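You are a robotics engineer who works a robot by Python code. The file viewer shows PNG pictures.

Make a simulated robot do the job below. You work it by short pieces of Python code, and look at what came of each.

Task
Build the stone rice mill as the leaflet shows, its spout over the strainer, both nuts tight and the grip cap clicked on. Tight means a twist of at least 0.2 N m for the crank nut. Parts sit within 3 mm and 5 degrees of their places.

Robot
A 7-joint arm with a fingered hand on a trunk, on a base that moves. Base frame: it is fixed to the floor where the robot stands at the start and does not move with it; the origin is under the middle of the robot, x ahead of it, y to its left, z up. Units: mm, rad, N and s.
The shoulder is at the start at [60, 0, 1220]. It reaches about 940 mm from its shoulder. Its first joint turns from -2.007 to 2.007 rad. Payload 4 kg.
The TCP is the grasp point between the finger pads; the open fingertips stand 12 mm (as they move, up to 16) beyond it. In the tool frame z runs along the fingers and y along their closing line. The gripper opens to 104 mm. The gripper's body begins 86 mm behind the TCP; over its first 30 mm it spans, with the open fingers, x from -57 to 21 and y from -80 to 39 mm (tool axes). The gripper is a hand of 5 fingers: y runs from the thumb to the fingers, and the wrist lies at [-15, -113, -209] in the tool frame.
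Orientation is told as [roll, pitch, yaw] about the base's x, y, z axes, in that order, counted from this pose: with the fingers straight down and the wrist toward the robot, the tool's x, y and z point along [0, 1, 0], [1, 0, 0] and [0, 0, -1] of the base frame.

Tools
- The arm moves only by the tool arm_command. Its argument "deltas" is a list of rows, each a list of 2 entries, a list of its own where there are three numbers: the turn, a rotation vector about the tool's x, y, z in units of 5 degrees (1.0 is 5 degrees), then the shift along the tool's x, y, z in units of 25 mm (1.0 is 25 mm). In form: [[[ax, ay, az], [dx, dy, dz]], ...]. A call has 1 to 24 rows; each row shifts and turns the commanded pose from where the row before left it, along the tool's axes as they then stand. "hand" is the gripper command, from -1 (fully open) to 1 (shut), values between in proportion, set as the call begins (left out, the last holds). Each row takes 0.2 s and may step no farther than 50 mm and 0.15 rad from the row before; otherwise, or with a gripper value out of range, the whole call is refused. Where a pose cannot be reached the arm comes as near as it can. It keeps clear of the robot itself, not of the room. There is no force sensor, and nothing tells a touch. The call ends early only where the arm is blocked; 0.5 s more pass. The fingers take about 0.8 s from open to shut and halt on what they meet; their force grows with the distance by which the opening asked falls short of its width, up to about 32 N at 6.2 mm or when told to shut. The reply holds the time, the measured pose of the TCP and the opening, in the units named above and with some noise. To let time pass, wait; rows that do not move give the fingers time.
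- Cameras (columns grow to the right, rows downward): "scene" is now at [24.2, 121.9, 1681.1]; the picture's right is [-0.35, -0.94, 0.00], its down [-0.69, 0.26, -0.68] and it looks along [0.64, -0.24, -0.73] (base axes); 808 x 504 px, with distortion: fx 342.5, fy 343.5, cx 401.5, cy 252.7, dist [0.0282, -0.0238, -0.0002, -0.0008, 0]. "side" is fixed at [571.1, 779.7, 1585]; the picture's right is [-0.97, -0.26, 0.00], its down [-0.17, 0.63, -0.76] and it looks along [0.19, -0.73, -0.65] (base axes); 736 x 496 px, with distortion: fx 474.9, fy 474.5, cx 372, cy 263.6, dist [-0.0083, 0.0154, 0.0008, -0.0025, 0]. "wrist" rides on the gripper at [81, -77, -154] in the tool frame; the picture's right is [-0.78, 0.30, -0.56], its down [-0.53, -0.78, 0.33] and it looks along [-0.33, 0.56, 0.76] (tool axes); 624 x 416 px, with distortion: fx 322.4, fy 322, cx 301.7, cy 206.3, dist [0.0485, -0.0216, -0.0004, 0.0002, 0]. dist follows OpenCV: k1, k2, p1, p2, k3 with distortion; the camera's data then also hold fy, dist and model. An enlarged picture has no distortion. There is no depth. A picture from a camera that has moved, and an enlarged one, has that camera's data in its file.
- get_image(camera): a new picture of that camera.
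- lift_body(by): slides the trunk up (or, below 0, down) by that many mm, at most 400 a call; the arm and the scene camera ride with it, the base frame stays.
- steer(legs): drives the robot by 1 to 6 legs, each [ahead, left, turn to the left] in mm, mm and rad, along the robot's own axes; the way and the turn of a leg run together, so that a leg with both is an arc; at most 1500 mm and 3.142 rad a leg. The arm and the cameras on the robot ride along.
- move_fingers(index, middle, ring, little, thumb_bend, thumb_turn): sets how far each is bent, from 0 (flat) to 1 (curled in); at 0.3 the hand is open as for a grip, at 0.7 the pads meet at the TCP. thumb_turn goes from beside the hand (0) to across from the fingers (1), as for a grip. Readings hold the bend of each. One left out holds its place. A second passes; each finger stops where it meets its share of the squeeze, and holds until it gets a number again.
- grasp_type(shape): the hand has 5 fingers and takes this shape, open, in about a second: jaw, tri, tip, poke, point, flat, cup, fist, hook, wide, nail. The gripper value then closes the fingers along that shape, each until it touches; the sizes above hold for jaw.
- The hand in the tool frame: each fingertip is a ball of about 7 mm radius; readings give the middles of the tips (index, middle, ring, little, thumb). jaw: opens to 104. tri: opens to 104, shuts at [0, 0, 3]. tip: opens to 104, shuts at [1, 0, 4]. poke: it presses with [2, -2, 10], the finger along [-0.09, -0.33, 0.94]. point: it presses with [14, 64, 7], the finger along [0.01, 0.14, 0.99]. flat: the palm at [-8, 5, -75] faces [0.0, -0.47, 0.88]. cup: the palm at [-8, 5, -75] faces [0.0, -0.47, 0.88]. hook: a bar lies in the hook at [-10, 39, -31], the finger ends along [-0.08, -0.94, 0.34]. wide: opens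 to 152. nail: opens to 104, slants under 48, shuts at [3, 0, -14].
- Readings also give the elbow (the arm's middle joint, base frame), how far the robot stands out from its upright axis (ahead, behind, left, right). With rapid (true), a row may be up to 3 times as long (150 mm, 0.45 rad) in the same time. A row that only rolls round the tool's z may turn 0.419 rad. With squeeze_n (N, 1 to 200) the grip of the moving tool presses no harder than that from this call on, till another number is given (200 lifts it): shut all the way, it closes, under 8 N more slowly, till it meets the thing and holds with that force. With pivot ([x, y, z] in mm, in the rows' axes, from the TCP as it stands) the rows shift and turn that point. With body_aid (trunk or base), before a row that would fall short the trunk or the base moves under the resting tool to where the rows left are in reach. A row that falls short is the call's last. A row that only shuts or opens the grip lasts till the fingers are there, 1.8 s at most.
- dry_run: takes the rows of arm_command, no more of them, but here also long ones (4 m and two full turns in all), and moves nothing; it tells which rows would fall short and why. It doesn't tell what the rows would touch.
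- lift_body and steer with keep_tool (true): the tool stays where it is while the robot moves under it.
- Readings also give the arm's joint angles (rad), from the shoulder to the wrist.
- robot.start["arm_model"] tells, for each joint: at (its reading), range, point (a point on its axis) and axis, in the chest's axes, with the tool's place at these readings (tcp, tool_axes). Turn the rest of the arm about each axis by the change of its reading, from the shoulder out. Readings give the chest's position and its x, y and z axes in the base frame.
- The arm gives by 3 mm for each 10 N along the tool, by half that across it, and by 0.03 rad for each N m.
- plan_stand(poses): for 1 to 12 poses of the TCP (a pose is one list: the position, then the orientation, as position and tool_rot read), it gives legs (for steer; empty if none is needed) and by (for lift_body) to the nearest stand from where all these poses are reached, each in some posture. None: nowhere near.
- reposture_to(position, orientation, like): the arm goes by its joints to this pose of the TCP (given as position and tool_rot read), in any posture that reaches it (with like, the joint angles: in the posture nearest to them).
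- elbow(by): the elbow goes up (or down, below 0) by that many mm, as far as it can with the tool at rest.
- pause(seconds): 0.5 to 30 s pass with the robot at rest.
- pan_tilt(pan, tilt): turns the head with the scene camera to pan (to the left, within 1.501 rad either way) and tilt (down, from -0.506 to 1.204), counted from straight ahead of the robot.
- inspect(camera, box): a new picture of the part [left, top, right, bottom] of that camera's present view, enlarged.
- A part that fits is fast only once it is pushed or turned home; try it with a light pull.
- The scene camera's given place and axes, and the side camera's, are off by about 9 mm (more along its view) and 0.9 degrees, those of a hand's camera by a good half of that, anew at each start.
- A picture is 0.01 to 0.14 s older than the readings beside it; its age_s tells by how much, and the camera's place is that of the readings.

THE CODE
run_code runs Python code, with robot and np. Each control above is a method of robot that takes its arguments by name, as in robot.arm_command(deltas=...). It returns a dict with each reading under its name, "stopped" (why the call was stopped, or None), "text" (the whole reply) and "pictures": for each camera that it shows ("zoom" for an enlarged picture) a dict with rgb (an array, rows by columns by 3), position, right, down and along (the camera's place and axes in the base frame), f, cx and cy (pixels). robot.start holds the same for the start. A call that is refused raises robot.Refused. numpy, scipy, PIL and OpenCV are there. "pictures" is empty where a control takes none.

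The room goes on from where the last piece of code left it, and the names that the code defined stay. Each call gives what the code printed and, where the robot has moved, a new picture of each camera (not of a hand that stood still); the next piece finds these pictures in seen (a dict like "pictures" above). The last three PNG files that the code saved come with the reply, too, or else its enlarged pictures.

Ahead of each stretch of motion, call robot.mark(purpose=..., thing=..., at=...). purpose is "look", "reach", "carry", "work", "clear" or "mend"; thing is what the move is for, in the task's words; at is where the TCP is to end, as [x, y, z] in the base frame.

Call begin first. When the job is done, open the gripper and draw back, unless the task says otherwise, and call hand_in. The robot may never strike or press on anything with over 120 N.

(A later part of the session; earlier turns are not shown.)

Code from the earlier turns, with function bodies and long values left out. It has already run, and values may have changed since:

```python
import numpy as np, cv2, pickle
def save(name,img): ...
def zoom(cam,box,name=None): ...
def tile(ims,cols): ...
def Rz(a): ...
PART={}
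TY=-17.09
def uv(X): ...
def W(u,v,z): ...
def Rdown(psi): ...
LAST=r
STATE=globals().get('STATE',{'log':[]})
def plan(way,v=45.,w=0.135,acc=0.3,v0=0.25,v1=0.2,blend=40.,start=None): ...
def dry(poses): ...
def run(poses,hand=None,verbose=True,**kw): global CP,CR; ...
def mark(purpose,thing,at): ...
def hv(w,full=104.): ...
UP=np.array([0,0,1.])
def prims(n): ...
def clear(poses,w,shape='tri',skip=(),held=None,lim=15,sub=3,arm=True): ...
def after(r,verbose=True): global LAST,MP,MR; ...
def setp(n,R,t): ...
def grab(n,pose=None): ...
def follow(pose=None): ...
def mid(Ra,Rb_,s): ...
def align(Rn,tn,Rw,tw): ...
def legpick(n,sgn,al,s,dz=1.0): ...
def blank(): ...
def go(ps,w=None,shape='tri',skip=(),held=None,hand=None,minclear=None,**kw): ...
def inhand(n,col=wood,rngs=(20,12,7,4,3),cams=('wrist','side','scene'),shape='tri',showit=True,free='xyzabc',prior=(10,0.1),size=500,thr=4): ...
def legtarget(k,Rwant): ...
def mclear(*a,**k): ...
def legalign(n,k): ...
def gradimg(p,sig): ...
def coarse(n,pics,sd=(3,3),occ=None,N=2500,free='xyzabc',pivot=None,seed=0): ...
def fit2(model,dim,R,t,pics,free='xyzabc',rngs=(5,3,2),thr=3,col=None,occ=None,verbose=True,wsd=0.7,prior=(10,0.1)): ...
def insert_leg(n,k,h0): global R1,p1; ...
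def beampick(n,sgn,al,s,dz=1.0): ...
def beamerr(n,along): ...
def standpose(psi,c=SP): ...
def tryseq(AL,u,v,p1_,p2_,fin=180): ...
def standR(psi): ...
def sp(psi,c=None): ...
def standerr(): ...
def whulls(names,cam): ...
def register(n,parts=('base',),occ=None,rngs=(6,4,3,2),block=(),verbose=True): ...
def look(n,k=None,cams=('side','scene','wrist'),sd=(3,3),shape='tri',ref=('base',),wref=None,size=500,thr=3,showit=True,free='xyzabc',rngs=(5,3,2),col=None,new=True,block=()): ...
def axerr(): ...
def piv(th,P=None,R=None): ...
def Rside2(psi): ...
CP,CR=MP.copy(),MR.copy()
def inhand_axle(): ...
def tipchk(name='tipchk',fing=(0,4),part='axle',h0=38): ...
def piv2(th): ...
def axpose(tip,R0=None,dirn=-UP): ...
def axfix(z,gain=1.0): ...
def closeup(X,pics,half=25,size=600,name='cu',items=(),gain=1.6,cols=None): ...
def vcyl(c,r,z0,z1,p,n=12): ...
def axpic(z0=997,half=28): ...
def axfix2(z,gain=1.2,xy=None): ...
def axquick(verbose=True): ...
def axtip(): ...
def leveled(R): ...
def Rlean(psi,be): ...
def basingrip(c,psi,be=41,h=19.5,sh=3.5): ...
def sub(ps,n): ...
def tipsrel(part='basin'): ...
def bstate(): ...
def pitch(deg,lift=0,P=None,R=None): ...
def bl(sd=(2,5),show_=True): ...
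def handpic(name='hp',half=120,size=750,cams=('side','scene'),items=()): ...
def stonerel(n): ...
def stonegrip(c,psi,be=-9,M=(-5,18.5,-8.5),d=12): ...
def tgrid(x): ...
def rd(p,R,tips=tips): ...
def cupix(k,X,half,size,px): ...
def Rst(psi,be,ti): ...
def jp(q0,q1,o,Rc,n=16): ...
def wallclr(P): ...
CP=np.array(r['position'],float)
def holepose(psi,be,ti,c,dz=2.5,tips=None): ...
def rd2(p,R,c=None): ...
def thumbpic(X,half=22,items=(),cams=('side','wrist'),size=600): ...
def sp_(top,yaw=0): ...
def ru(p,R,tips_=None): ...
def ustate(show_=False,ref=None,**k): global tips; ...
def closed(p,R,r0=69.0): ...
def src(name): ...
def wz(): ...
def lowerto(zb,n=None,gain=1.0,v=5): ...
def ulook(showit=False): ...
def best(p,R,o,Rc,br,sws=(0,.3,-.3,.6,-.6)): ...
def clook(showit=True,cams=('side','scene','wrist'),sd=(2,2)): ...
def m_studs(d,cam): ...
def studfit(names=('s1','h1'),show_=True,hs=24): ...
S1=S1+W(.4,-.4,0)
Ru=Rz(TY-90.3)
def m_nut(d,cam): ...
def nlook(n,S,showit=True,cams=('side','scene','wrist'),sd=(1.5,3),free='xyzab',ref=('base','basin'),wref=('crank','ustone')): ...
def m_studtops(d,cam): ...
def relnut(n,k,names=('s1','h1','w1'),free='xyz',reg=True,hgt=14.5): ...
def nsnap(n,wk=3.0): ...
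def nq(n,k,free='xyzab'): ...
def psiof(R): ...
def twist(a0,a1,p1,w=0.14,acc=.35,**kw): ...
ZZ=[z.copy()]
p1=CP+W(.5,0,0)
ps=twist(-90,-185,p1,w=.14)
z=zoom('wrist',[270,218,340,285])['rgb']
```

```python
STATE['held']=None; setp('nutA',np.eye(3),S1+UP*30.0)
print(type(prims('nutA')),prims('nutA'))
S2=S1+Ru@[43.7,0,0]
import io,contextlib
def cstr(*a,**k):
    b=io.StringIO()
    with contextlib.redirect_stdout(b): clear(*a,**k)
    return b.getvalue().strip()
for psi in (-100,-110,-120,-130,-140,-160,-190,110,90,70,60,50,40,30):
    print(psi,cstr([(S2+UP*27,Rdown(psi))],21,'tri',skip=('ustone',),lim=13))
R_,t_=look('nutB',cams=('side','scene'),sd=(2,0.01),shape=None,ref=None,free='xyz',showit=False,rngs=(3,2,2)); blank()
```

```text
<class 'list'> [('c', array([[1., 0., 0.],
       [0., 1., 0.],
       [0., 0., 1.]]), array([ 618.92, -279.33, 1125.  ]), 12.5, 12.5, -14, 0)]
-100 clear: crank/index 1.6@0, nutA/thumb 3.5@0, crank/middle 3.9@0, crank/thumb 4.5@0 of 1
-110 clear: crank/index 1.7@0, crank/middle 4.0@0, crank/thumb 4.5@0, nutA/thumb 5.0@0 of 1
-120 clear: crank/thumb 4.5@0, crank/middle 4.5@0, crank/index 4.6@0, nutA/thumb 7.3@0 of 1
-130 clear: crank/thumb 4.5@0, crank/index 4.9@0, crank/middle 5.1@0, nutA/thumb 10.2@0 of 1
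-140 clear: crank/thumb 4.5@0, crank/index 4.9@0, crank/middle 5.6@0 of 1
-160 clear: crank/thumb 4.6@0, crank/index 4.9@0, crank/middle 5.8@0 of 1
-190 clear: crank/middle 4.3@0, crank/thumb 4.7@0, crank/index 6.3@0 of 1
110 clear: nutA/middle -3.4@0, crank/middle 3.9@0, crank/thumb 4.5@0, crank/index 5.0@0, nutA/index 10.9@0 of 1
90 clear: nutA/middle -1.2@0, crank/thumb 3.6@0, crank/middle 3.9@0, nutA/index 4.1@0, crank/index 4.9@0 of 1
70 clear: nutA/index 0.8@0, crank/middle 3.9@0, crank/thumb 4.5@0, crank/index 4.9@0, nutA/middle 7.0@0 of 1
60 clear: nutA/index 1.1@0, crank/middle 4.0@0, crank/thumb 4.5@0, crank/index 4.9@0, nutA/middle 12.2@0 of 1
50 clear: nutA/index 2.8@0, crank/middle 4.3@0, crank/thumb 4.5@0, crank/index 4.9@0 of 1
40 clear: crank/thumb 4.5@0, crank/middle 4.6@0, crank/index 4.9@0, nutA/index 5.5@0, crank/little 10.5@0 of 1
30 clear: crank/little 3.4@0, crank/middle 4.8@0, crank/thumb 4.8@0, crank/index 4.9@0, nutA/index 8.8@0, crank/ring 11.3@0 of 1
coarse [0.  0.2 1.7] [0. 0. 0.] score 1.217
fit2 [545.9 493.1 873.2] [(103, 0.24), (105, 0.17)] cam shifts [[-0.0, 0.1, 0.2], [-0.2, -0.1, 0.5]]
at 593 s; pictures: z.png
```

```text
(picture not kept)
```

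```python
setp('nutB',np.eye(3),PART['nutB'][3]); tB=PART['nutB'][3]
RB=Rdown(-95); pB=tB-RB@[0,0.5,0]; pB[2]=871.0
mark('clear','first nut',CP+UP*40)
run([(CP+UP*1.5,CR),(CP+UP*2.5,CR)],hand=hv(40,102)); print(LAST['fingertips'])
way=[(CP+W(0,0,45),CR,18),(W(660,110,1170),Rdown(-140),100),(pB+W(25,-60,150),Rdown(-100),110),(pB+UP*28,RB)]
ps=plan(way,v=46,w=.135,acc=.3,v0=.15,v1=.15); print(len(ps),dry(ps)); clear(ps,42,'tri',lim=22)
mark('reach','second nut',pB); go(ps)
R_,t_=look('nutB',cams=('side','wrist'),sd=(2,0.01),shape='tri',ref=None,free='xyz',rngs=(3,2,2),size=600); print(uv(t_).round(1),(MR.T@(t_-MP)).round(1))
```

```text
t 595.0 stopped None | tcp [ 673.6  -85.8 1122.2] err [-0.9 -0.7  1.8] [-0.6  1.6  1. ] rot [-0.12  0.54  0.07] | w 40.5 q [ 0.    1.22 -1.32  1.03  0.61  1.94  2.16] cz 1221.5
[[7.8, 28.4, 4.6], [-7.5, 28.1, 4.8], [-25.7, -7.4, -55.9], [-35.6, -7.9, -61.8], [0.3, -28.5, 3.5]]
20 every row is in reach
fingertips at the last pose, as now bent (base frame): [[662.0, 282.0, 895.0], [647.0, 288.0, 895.0], [645.0, 327.0, 955.0], [635.0, 332.0, 961.0], [676.0, 338.0, 896.0]]
clear: nutA/middle 9.7@0, nutA/thumb 9.7@0, nutA/index 9.9@0, ustone/middle 18.9@0, ustone/thumb 18.9@0, ustone/index 19.2@0, crank/middle 19.3@0, nutB/middle 19.8@19, crank/thumb 20.0@0, nutB/thumb 20.1@19, nutB/index 20.6@19, crank/index 20.9@0 of 20
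t 600.3 stopped None | tcp [542.5 491.3 899.4] err [-3.4 -2.2  0.4] [-2.  -1.2  0.5] rot [-0.22  0.08 -0.03] | w 40.1 q [-1.55  1.29 -0.9   1.56  0.56  1.24  2.2 ] cz 1221.4
coarse [ 0.2  0.1 -0.2] [0. 0. 0.] score 1.046
fit2 [545.9 493.  873.1] [(58, 0.2), (98, 0.28)] cam shifts [[0.7, -1.2, -2.1], [-0.1, -0.2, 0.0]]
[545.9 493.  873.1] [ 3.3 -2.1 26.3]
at 600 s; pictures: scene, wrist, side, c651826.png
```

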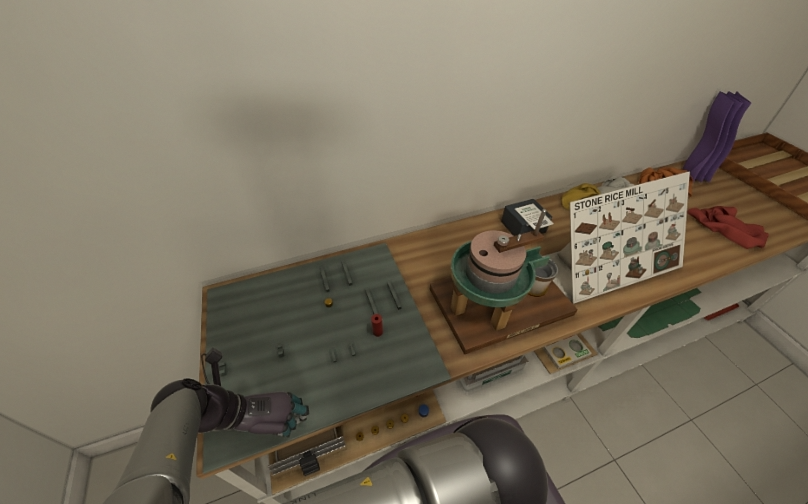

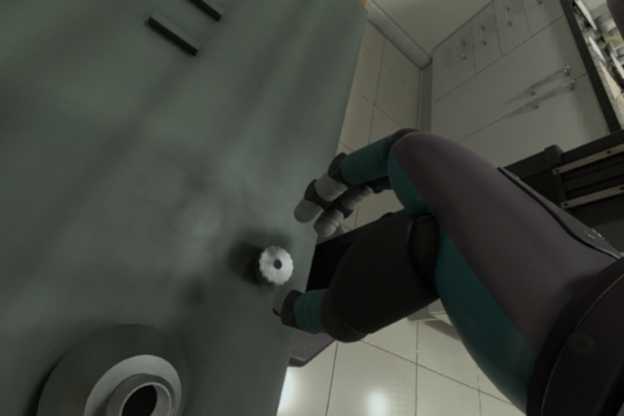

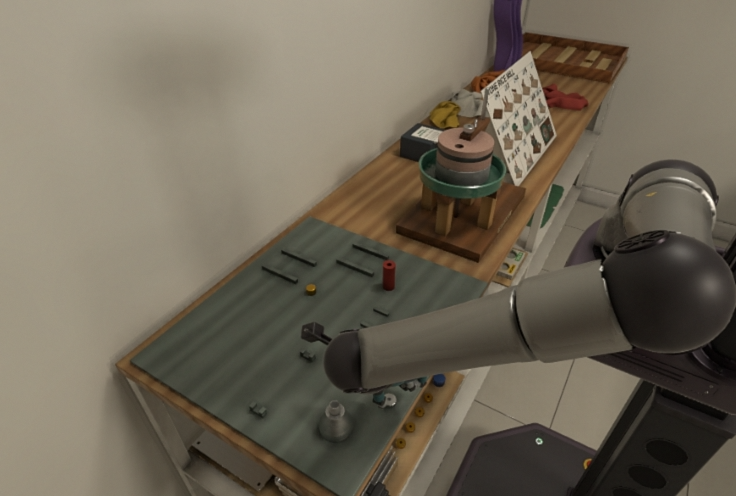

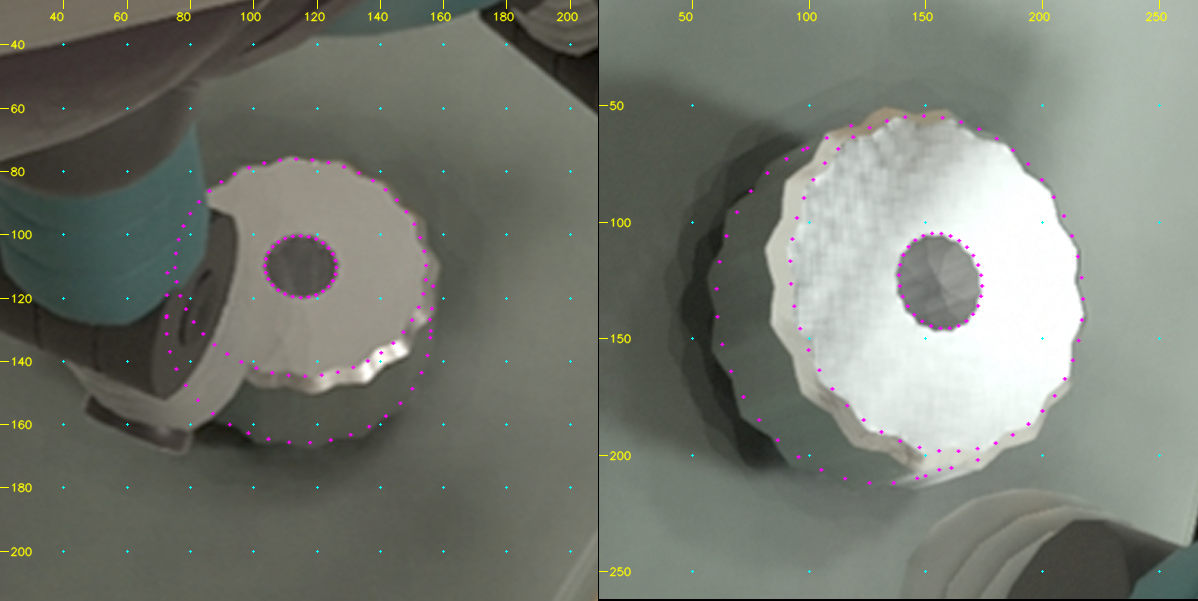

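```python
relB=MR.T@(t_-MP)
R_,tA_=look('nutA',cams=('side','scene'),sd=None,shape=None,ref=('base','basin'),free='xyz',rngs=(3,2,2),showit=False); print(uv(tA_-S1).round(2))
save('nutA0',closeup(S1+UP*22,['s1','h1'],26,700,None,[]))
d=MR@(relB-np.array([0,0.5,-1.8])); d[:2]*=0.7; pg=CP+d
go(plan([(pg+UP*12,RB,6),(pg,RB)],v=12,acc=.3,v0=.4,v1=.25))
R_,t_=look('nutB',cams=('side','wrist'),sd=None,shape='tri',ref=None,free='xyz',rngs=(4,3,2),showit=False); print((MR.T@(t_-MP)).round(1))
```

```text
fit2 [ 673.4  -84.2 1125.5] [(95, 0.39), (102, 0.3)] cam shifts [[3.3, -9.3, -4.2], [2.7, -2.6, -3.5]]
[-0.27  0.92 30.49]
t 601.5 stopped None | tcp [544.8 493.3 872.4] err [-3.5 -1.8  1.5] [-3.2 -1.8  1.6] rot [-0.31  0.08 -0.04] | w 40.1 q [-1.53  1.35 -0.87  1.52  0.58  1.21  2.21] cz 1221.4
fit2 [546.  493.2 873.2] [(30, 0.42), (88, 0.25)] cam shifts [[0.6, -1.0, -1.9], [-0.2, -0.5, 0.1]]
[ 1.1 -0.  -0.8]
at 601 s; pictures: scene, wrist, side, nutA0.png
```

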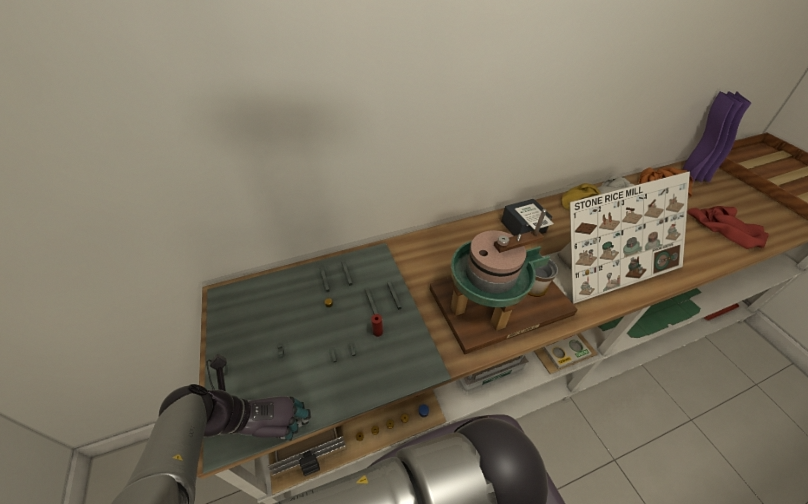

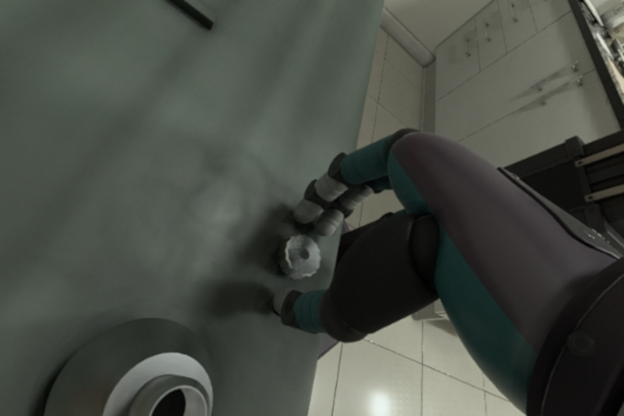

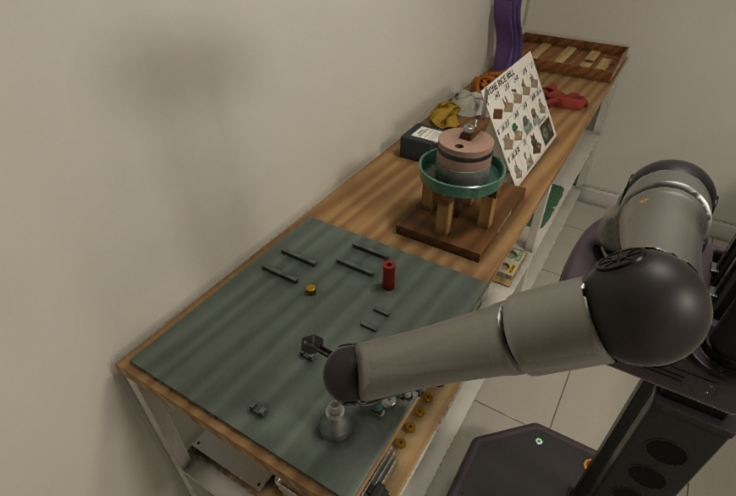

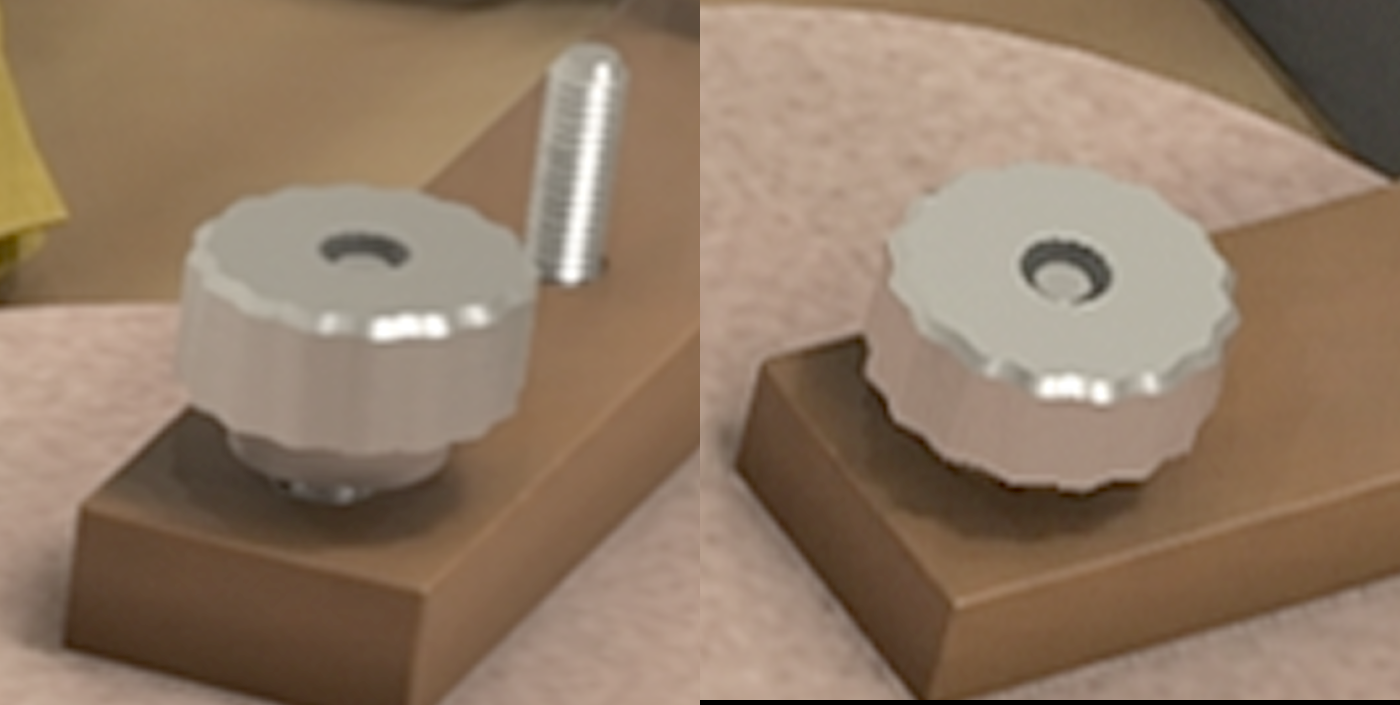

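```python
run([(CP+MR@[0.8,0,0.5],CR)],hand=1.0,squeeze_n=14); print(LAST['fingertips'])
setp('nutB',MR@np.diag([1,-1,-1]),MP+MR@[0.3,0.2,-1.5]); grab('nutB')
setp('nutA',np.eye(3),S1+UP*30.0)
RS=Rdown(-128); pS=S2+UP*(29+14.5+6)-RS@STATE['T'][1]
way=[(CP+W(10,-25,140),mid(CR,RS,.1),80),(W(640,130,1190),mid(CR,RS,.6),120),(pS+W(0,0,38),RS,25),(pS,RS)]
ps=plan(way,v=45,w=.12,acc=.25,v0=.12,v1=.12); print(len(ps),dry(ps)); clear(ps,22,'tri',held=('nutB',(MP,MR)),lim=18)
mark('carry','second nut',pS); go(ps); follow(); print(LAST['fingertips'])
Rn,tn,S=nq('nutB',1)
```

```text
t 603.0 stopped None | tcp [546.7 492.3 871.3] err [-2.4 -2.7  0.9] [-2.3 -1.   0.8] rot [-0.36  0.04 -0.06] | w 15.8 q [-1.53  1.35 -0.87  1.52  0.58  1.21  2.21] cz 1221.4
[[8.5, 12.8, 4.7], [-8.5, 16.1, 4.7], [-24.9, -7.1, -57.5], [-36.0, -7.8, -65.2], [-1.7, -18.7, 3.6]]
22 every row is in reach
fingertips at the last pose, as now bent (base frame): [[599.0, -335.0, 1139.0], [587.0, -322.0, 1140.0], [596.0, -296.0, 1202.0], [591.0, -286.0, 1209.0], [619.0, -309.0, 1140.0]]
clear: crank/index 8.4@21, mat/HELD 10.3@0, ustone/HELD 11.0@21, mat/middle 11.2@0, mat/thumb 11.8@0, mat/index 12.2@0, ustone/thumb 13.7@21, ustone/middle 14.7@21, ustone/index 15.1@21, nutA/thumb 15.7@21, table/HELD 17.1@0 of 22
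t 608.4 stopped None | tcp [ 672.8 -129.7 1144.5] err [-0.6 -1.2  1.5] [-1.2 -0.1  1. ] rot [-0.02  0.13  0.38] | w 14.3 q [-0.16  0.95 -1.16  1.38  0.21  1.2   1.43] cz 1222.8
[[9.4, 12.2, 4.2], [-8.9, 14.6, 3.3], [-25.0, -5.2, -65.7], [-36.6, -5.8, -70.1], [-0.1, -17.8, 2.7]]
studs [-0.1   0.21  0.  ] -89.92
top [-1.3  1.4 50.5] bottom [-1.6  2.  36. ] lean [ 0.9 -2.3] in tool [-1.9 -1.7 -1. ]
at 608 s; pictures: scene, wrist, side, cu.png
```

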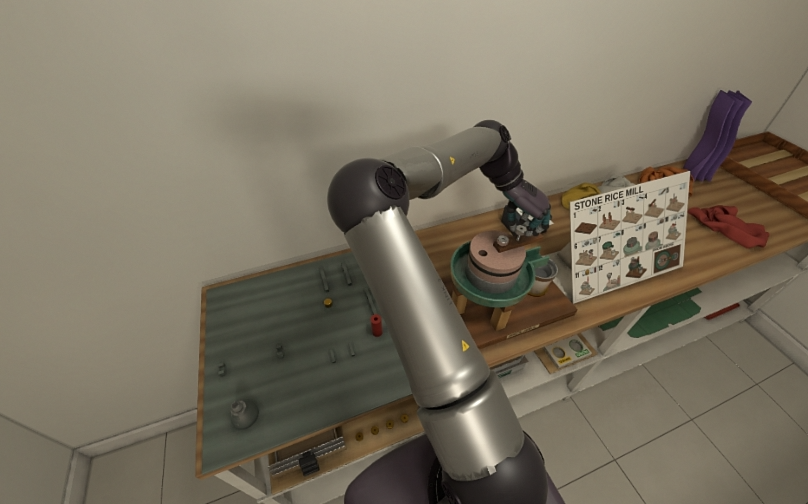

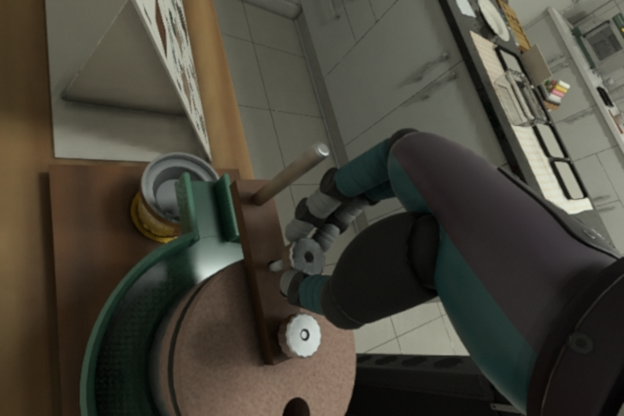

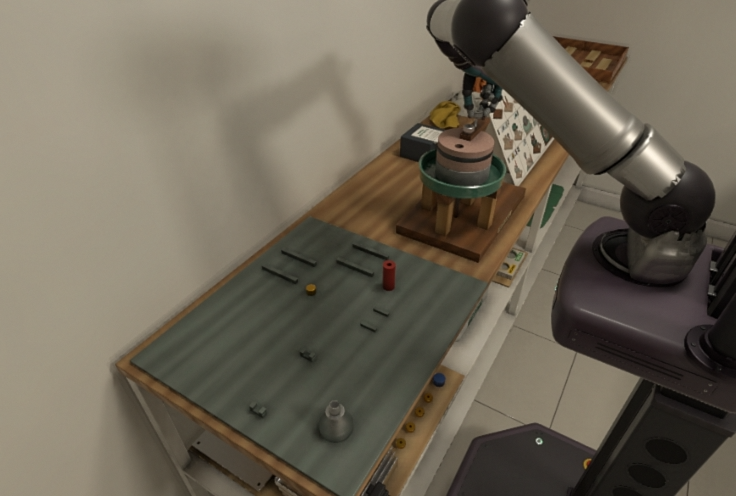

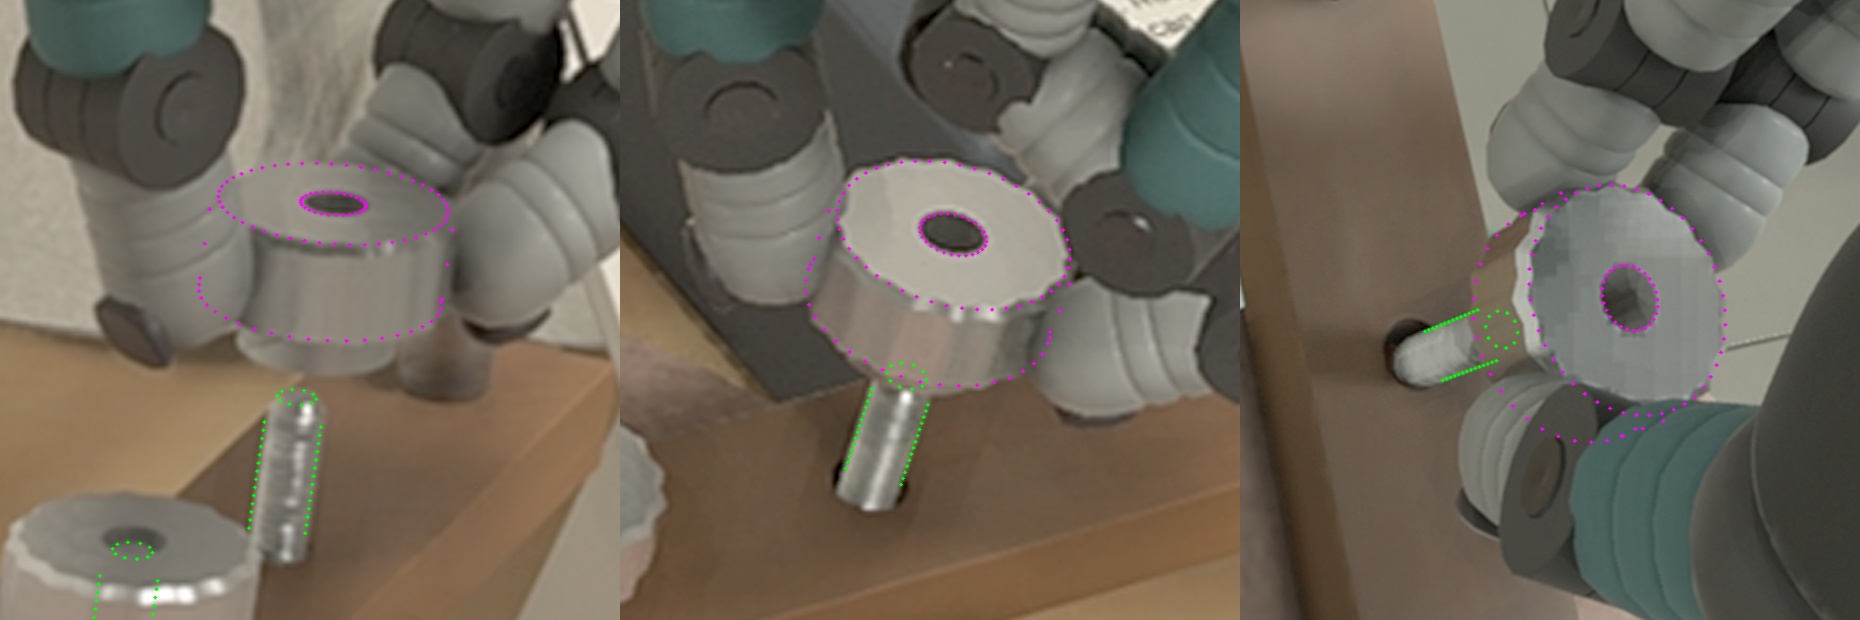

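```python
grab('nutB'); Rw=mid(Rn,leveled(Rn),.8); b=tn-Rn[:,2]*14.5
tw=b+(S-b)*np.array([.85,.85,0])+UP*(-4.5)+Rw[:,2]*14.5
p,R=align(Rn,tn,Rw,tw)
go(plan([(p+UP*1.5,R,1.5),(p,R)],v=3,acc=.4,v0=.6,v1=.5)); follow()
Rn,tn,S=nq('nutB',1)
```

```text
t 609.5 stopped None | tcp [ 673.5 -131.7 1138.5] err [-1.  -1.9 -0.1] [-1.4 -0.1 -0.5] rot [0.12 0.06 0.  ] | w 14.3 q [-0.18  0.96 -1.17  1.4   0.21  1.17  1.46] cz 1222.8
studs [-0.1   0.24  0.  ] -90.03
top [-0.2  0.4 44.9] bottom [-0.3  0.6 30.4] lean [ 0.2 -0.6] in tool [-2.2 -2.7 -1.5]
at 610 s; pictures: scene, wrist, side, cu.png
```

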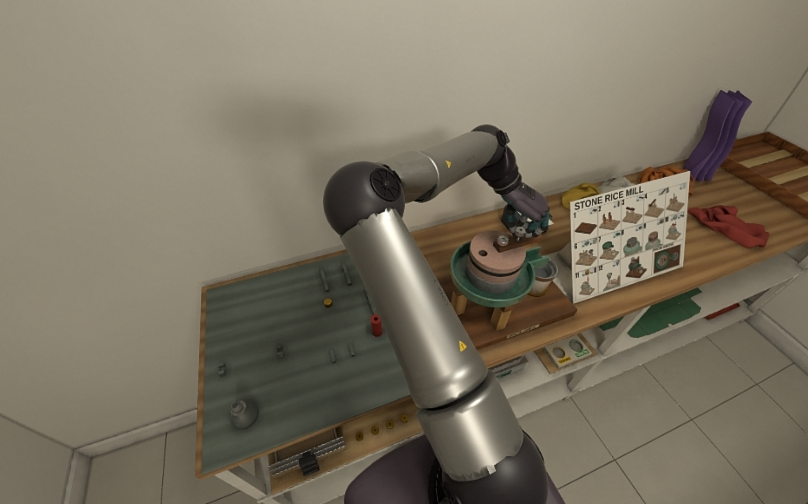

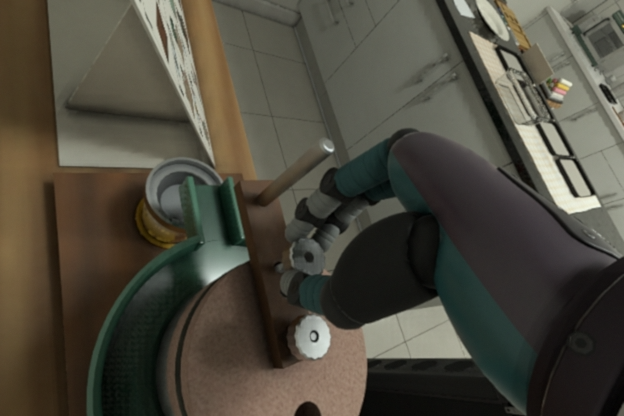

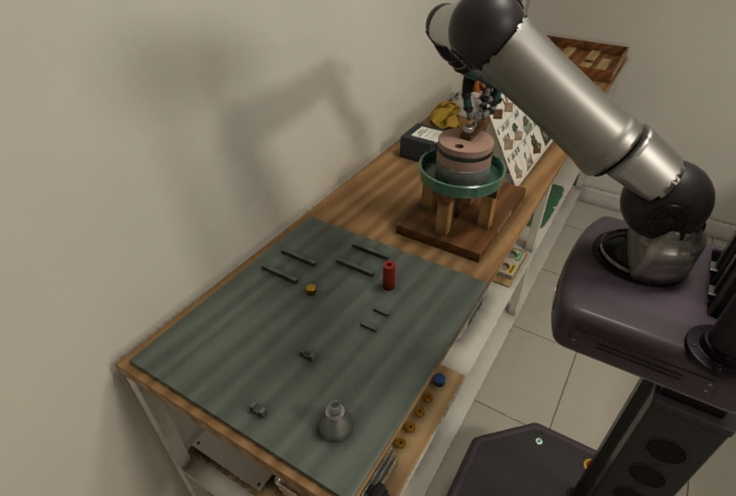

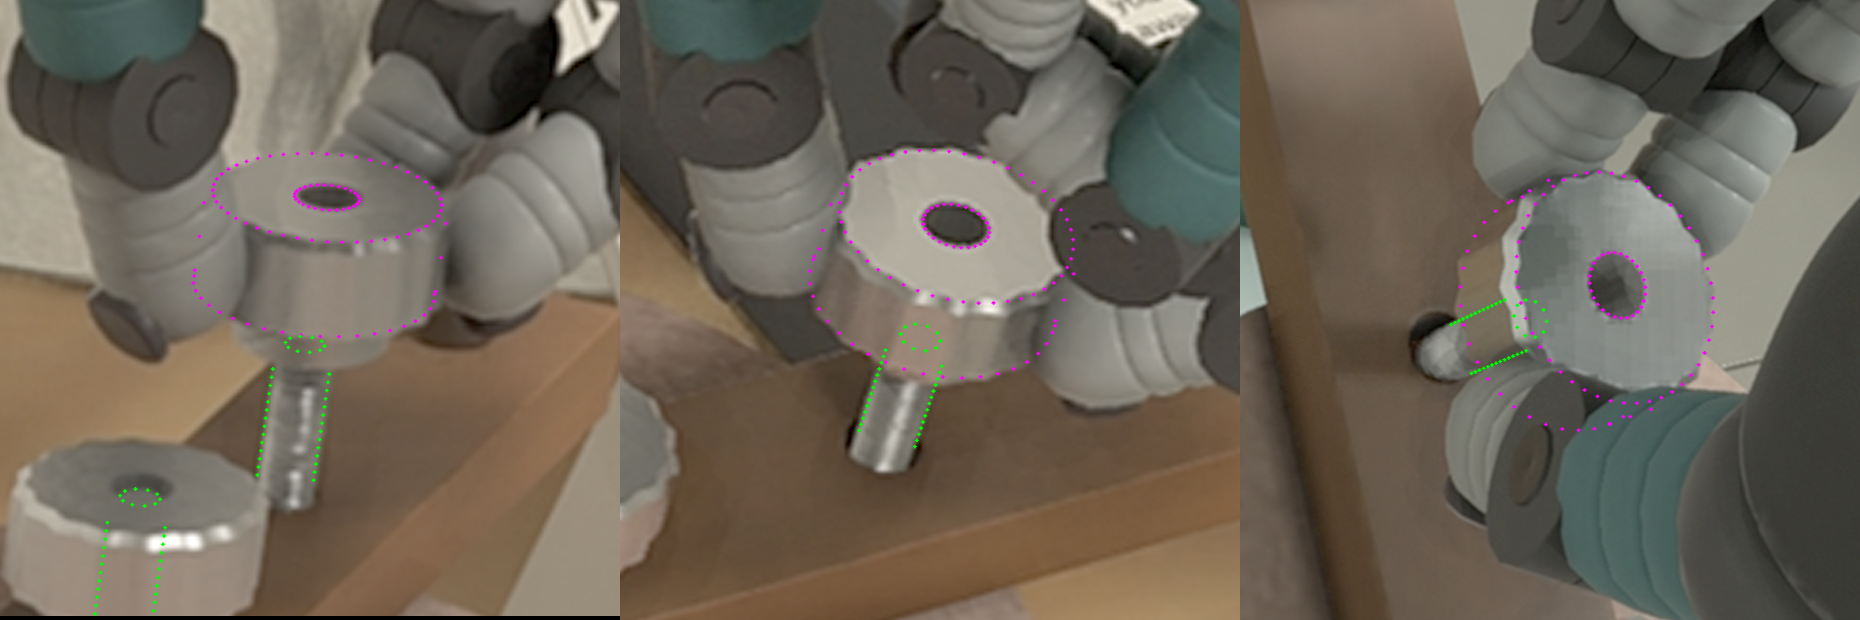

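```python
grab('nutB'); p0=CP.copy(); z0=tn[2]
run([(p0+W(.2,-.4,-z),CR) for z in(1.5,3.2,4.8,6.5)]); follow()
Rn,tn,S=nq('nutB',1)
if z0-tn[2]>5:
    grab('nutB'); p0=CP.copy(); dz=tn[2]-1095-30.8+2.0
    run([(p0-UP*dz*s,CR) for s in(.25,.5,.75,1)]); follow(); t=PART['nutB'][3].copy(); t[2]=1125.9; setp('nutB',np.eye(3),t)
    Rn,tn,S=nq('nutB',1)
print(LAST['fingertips'])
```

```text
t 610.8 stopped None | tcp [ 674.6 -131.9 1133.5] err [-0.1 -1.7  1.4] [ 0.7  0.  -0.5] rot [ 0.07  0.04 -0.08] | w 14.0 q [-0.18  0.98 -1.18  1.4   0.24  1.16  1.45] cz 1221.2
studs [-0.11  0.26  0.  ] -90.07
top [ 0.3  0.1 38.7] bottom [ 0.6  0.1 24.2] lean [-1.4 -0.2] in tool [-2.7 -2.1 -0.3]
t 612.0 stopped None | tcp [ 673.9 -131.9 1124. ] err [-0.8 -1.7  1.8] [-0.1  0.3  1.3] rot [-0.02  0.05 -0.01] | w 14.0 q [-0.18  0.99 -1.17  1.41  0.24  1.15  1.45] cz 1221.3
studs [-0.13  0.27  0.  ] -90.3
top [ 0.3 -0.1 30.9] bottom [ 0.4  0.  16.5] lean [-0.3 -0.3] in tool [-2.2 -2.4 -2.1]
[[8.0, 12.2, 3.7], [-9.7, 15.1, 4.1], [-25.0, -5.2, -65.7], [-36.6, -5.8, -70.1], [-0.1, -17.8, 2.7]]
at 612 s; pictures: scene, wrist, side, cu.png
```

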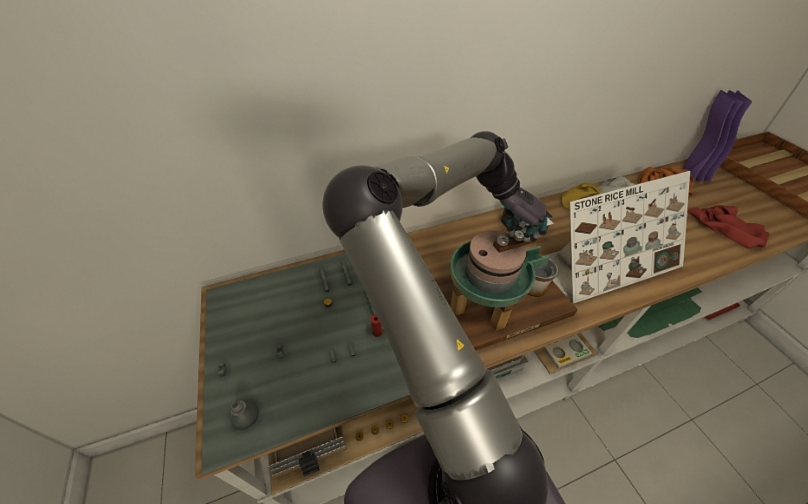

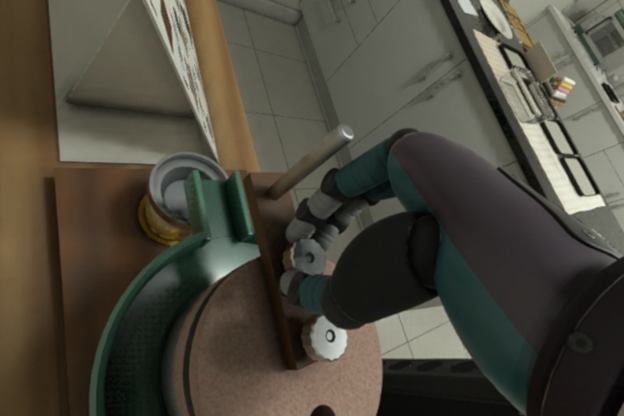

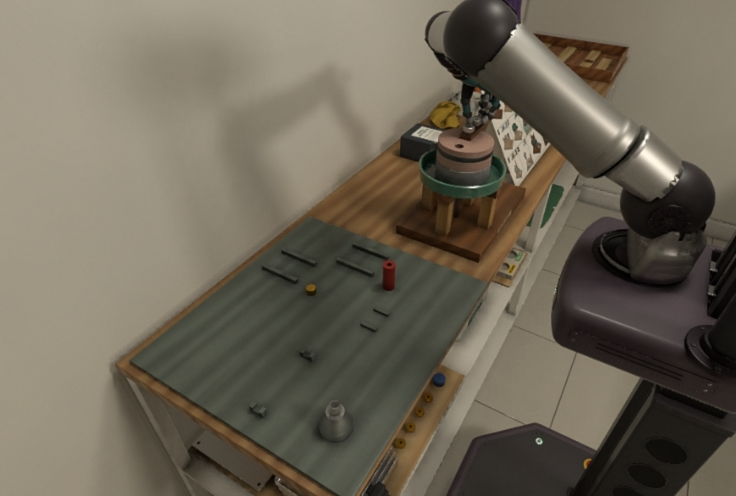

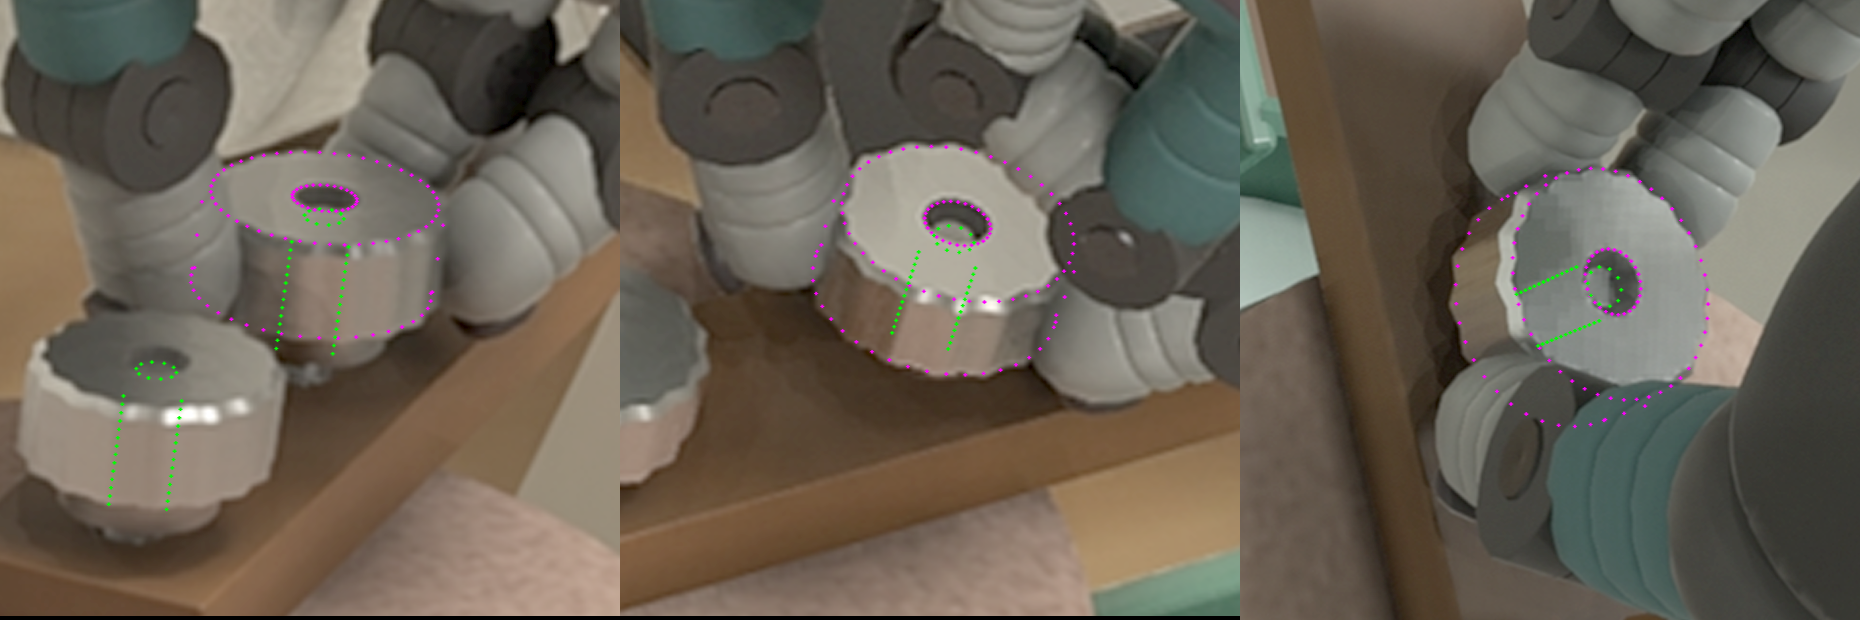

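```python
def spin(ang,c,dz=0,w=.13,acc=.35,dc=np.zeros(3)):
    A=np.radians(abs(ang)); x=np.linspace(0,A,400); m=(x[1:]+x[:-1])/2
    sp=np.minimum(1,np.minimum(np.sqrt(.16+2*acc*m/w),np.sqrt(.16+2*acc*(A-m)/w))); T=np.r_[0,np.cumsum(np.diff(x)/w/sp)]
    N=int(np.ceil(T[-1])); s=np.interp(np.linspace(0,T[-1],N+1)[1:],T,x)/A
    return [(c+Rz(ang*k)@(CP-c)+UP*dz*min(1,3*k)+dc*k,Rz(ang*k)@CR) for k in s]
c=CP+CR@[-1.2,-1.8,0]
for a in(-62,-56,-50):
    ps=spin(a,c,-1.2); tx=dry(ps); print(a,tx[:200])
    if tx.startswith('every'): break
clear(ps,21,'tri',skip=('nutB',),lim=8)
mark('work','second nut',ps[-1][0]); go(ps); follow(); setp('nutB',np.eye(3),S2+UP*30.7)
Rn,tn,S=nq('nutB',1,free='xyz'); print(LAST['fingertips'])
```

```text
-62 every row is in reach
fingertips at the last pose, as now bent (base frame): [[590.0, -323.0, 1118.0], [595.0, -306.0, 1117.0], [622.0, -300.0, 1185.0], [629.0, -289.0, 1190.0], [620.0, -329.0, 1118.0
clear: crank/thumb 3.2@3, crank/middle 3.6@9, crank/index 4.5@3, ustone/thumb 6.4@9 of 10
t 614.6 stopped None | tcp [ 670.5 -131.6 1123.1] err [-2.4 -2.7  2.1] [-2.   0.2  2.4] rot [0.01 0.3  0.35] | w 14.0 q [ 0.18  1.2  -1.16  0.86  0.52  1.97  2.29] cz 1221.2
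studs [-0.28  0.58  0.  ] -90.3
top [ 0.4 -0.3 30.7] bottom [ 0.4 -0.3 16.2] lean [0. 0.] in tool [-3.5 -2.5 -2.8]
[[9.6, 10.7, 4.3], [-7.6, 14.8, 3.9], [-25.0, -5.2, -65.7], [-36.6, -5.8, -70.1], [0.5, -17.9, 3.6]]
at 615 s; pictures: scene, wrist, side, cu.png
```

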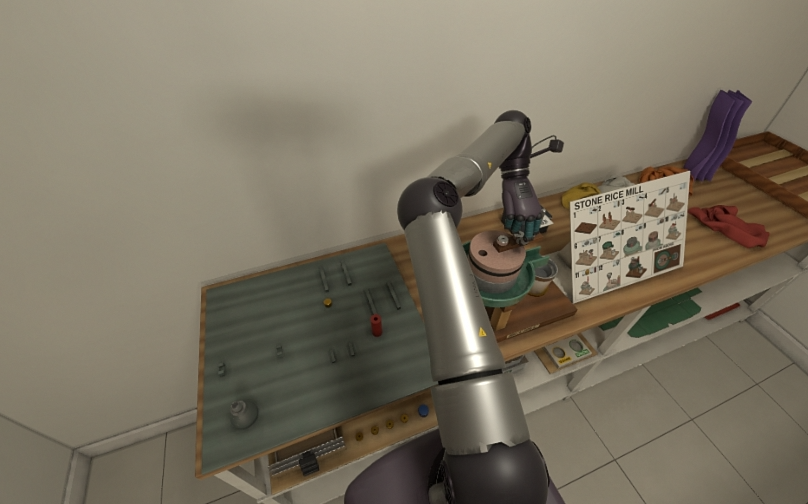

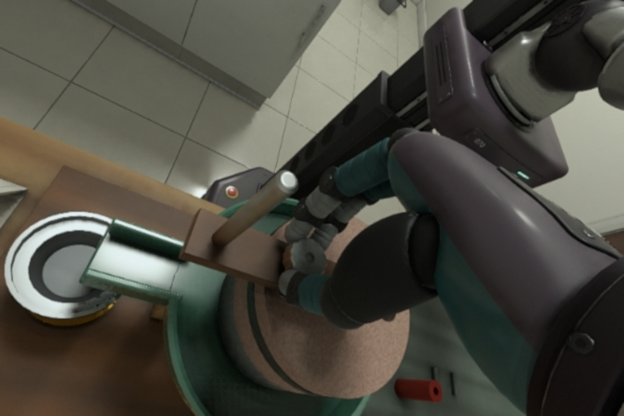

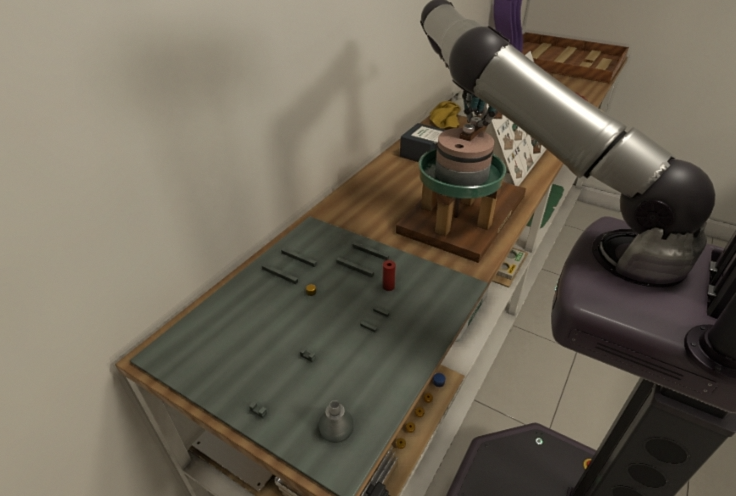

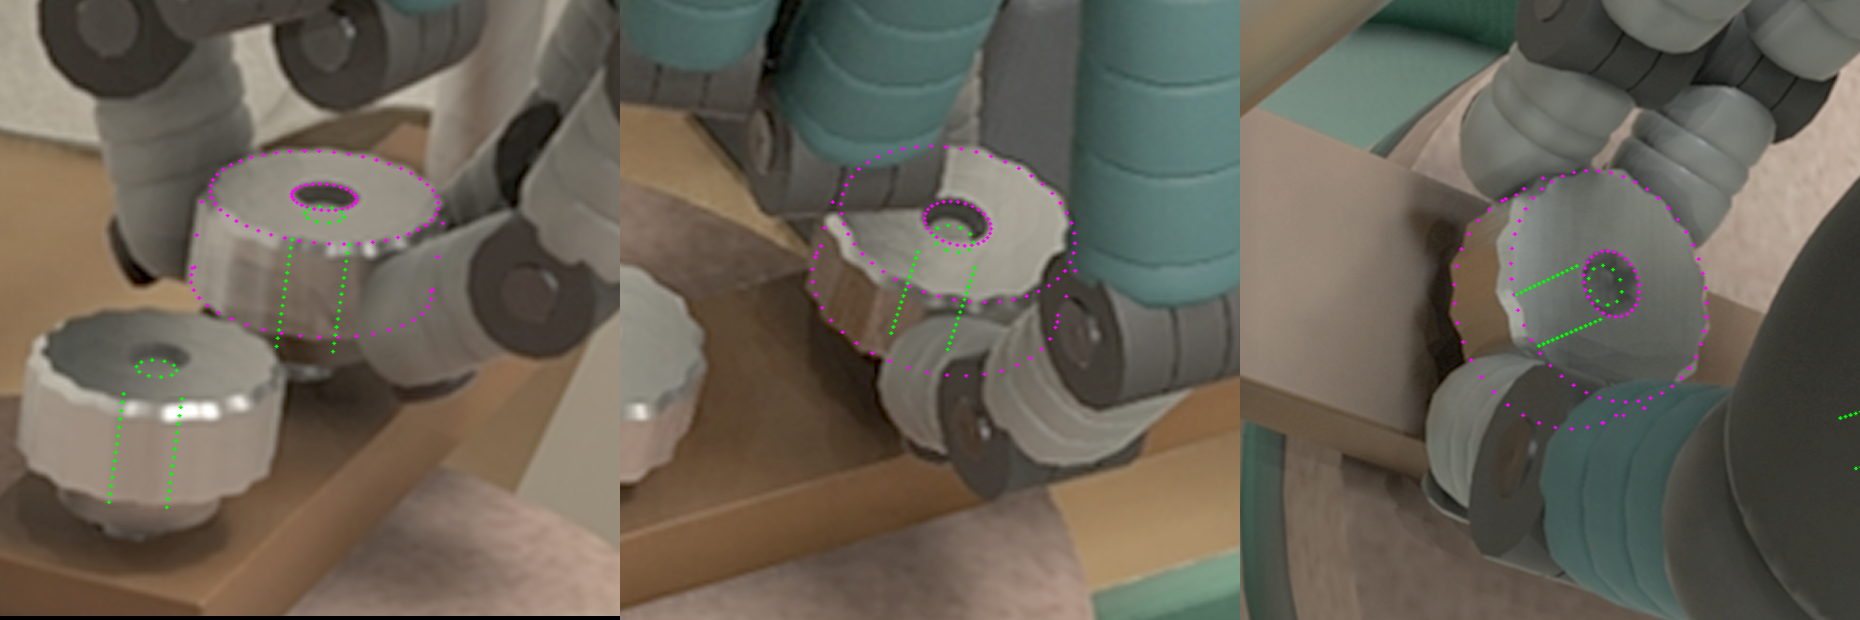

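```python
STATE['held']=None
mark('clear','second nut',CP+UP*40)
run([(CP+UP*1,CR),(CP+UP*2,CR)],hand=hv(38,102))
RP=Rlean(-90,-8); tip0=np.array([13.9,63,0.1])
pP=S1+W(0,-22,30+28)-RP@tip0; print(uv(pP))
way=[(CP+W(0,3,36),CR,15),(pP,RP)]
ps=plan(way,v=30,w=.135,acc=.35,v0=.2,v1=.25); print(len(ps),dry(ps)); clear(ps,38,'tri',lim=14)
mark('reach','first nut',pP-UP*30); go(ps)
r=after(robot.grasp_type(shape='point')); print(LAST['fingertips'],LAST['bend'])
r=after(robot.pause(seconds=1.0)); print(LAST['fingertips'],LAST['bend'])
handpic(half=90,size=750)
```

```text
t 615.6 stopped None | tcp [ 671.1 -130.7 1123.8] err [-1.8 -1.8  0.8] [-0.3 -0.5  0.3] rot [0.14 0.31 0.17] | w 39.0 q [ 0.18  1.2  -1.16  0.86  0.52  1.97  2.29] cz 1220.0
[ 659.78  -44.74 1161.87]
16 every row is in reach
fingertips at the last pose, as now bent (base frame): [[617.0, -264.0, 1154.0], [601.0, -259.0, 1154.0], [592.0, -231.0, 1222.0], [582.0, -227.0, 1229.0], [625.0, -209.0, 1163.0]]
clear: nutB/thumb 6.0@0, nutB/middle 9.4@0, nutB/index 9.6@0 of 16
t 619.5 stopped None | tcp [ 659.6  -46.  1162.3] err [-0.2 -1.2  0.5] [-1.6  0.1 -0.5] rot [-0.26  0.23  0.25] | w 39.6 q [-0.36  0.51 -1.03  1.75 -0.    0.83  1.03] cz 1219.9
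t 621.1 stopped None | tcp [ 659.4  -46.  1162.5] err [-0.4 -1.3  0.6] [-1.8  0.1 -0.3] rot [-0.25  0.21  0.14] | w 0.0 q [-0.36  0.51 -1.03  1.75 -0.    0.84  1.03] cz 1219.9
[[13.2, 65.2, 0.0], [-9.5, -8.0, -52.0], [-24.8, -10.0, -58.5], [-36.7, -9.0, -61.7], [18.7, 33.0, -26.0]] [0.27, 0.96, 0.98, 0.96, 0.96, 0.58]
t 622.1 stopped None | tcp [ 659.4  -46.  1162.5] err [-0.3 -1.3  0.6] [-1.8  0.  -0.3] rot [-0.24  0.21  0.16] | w 0.0 q [-0.36  0.51 -1.03  1.75 -0.    0.84  1.03] cz 1219.9
[[14.5, 63.0, -0.5], [-10.1, -7.1, -57.0], [-24.2, -9.5, -62.2], [-37.5, -9.9, -67.2], [18.4, 31.5, -27.3]] [0.29, 1.0, 1.0, 1.0, 0.99, 0.87]
at 622 s; pictures: scene, wrist, side, hp.png
```

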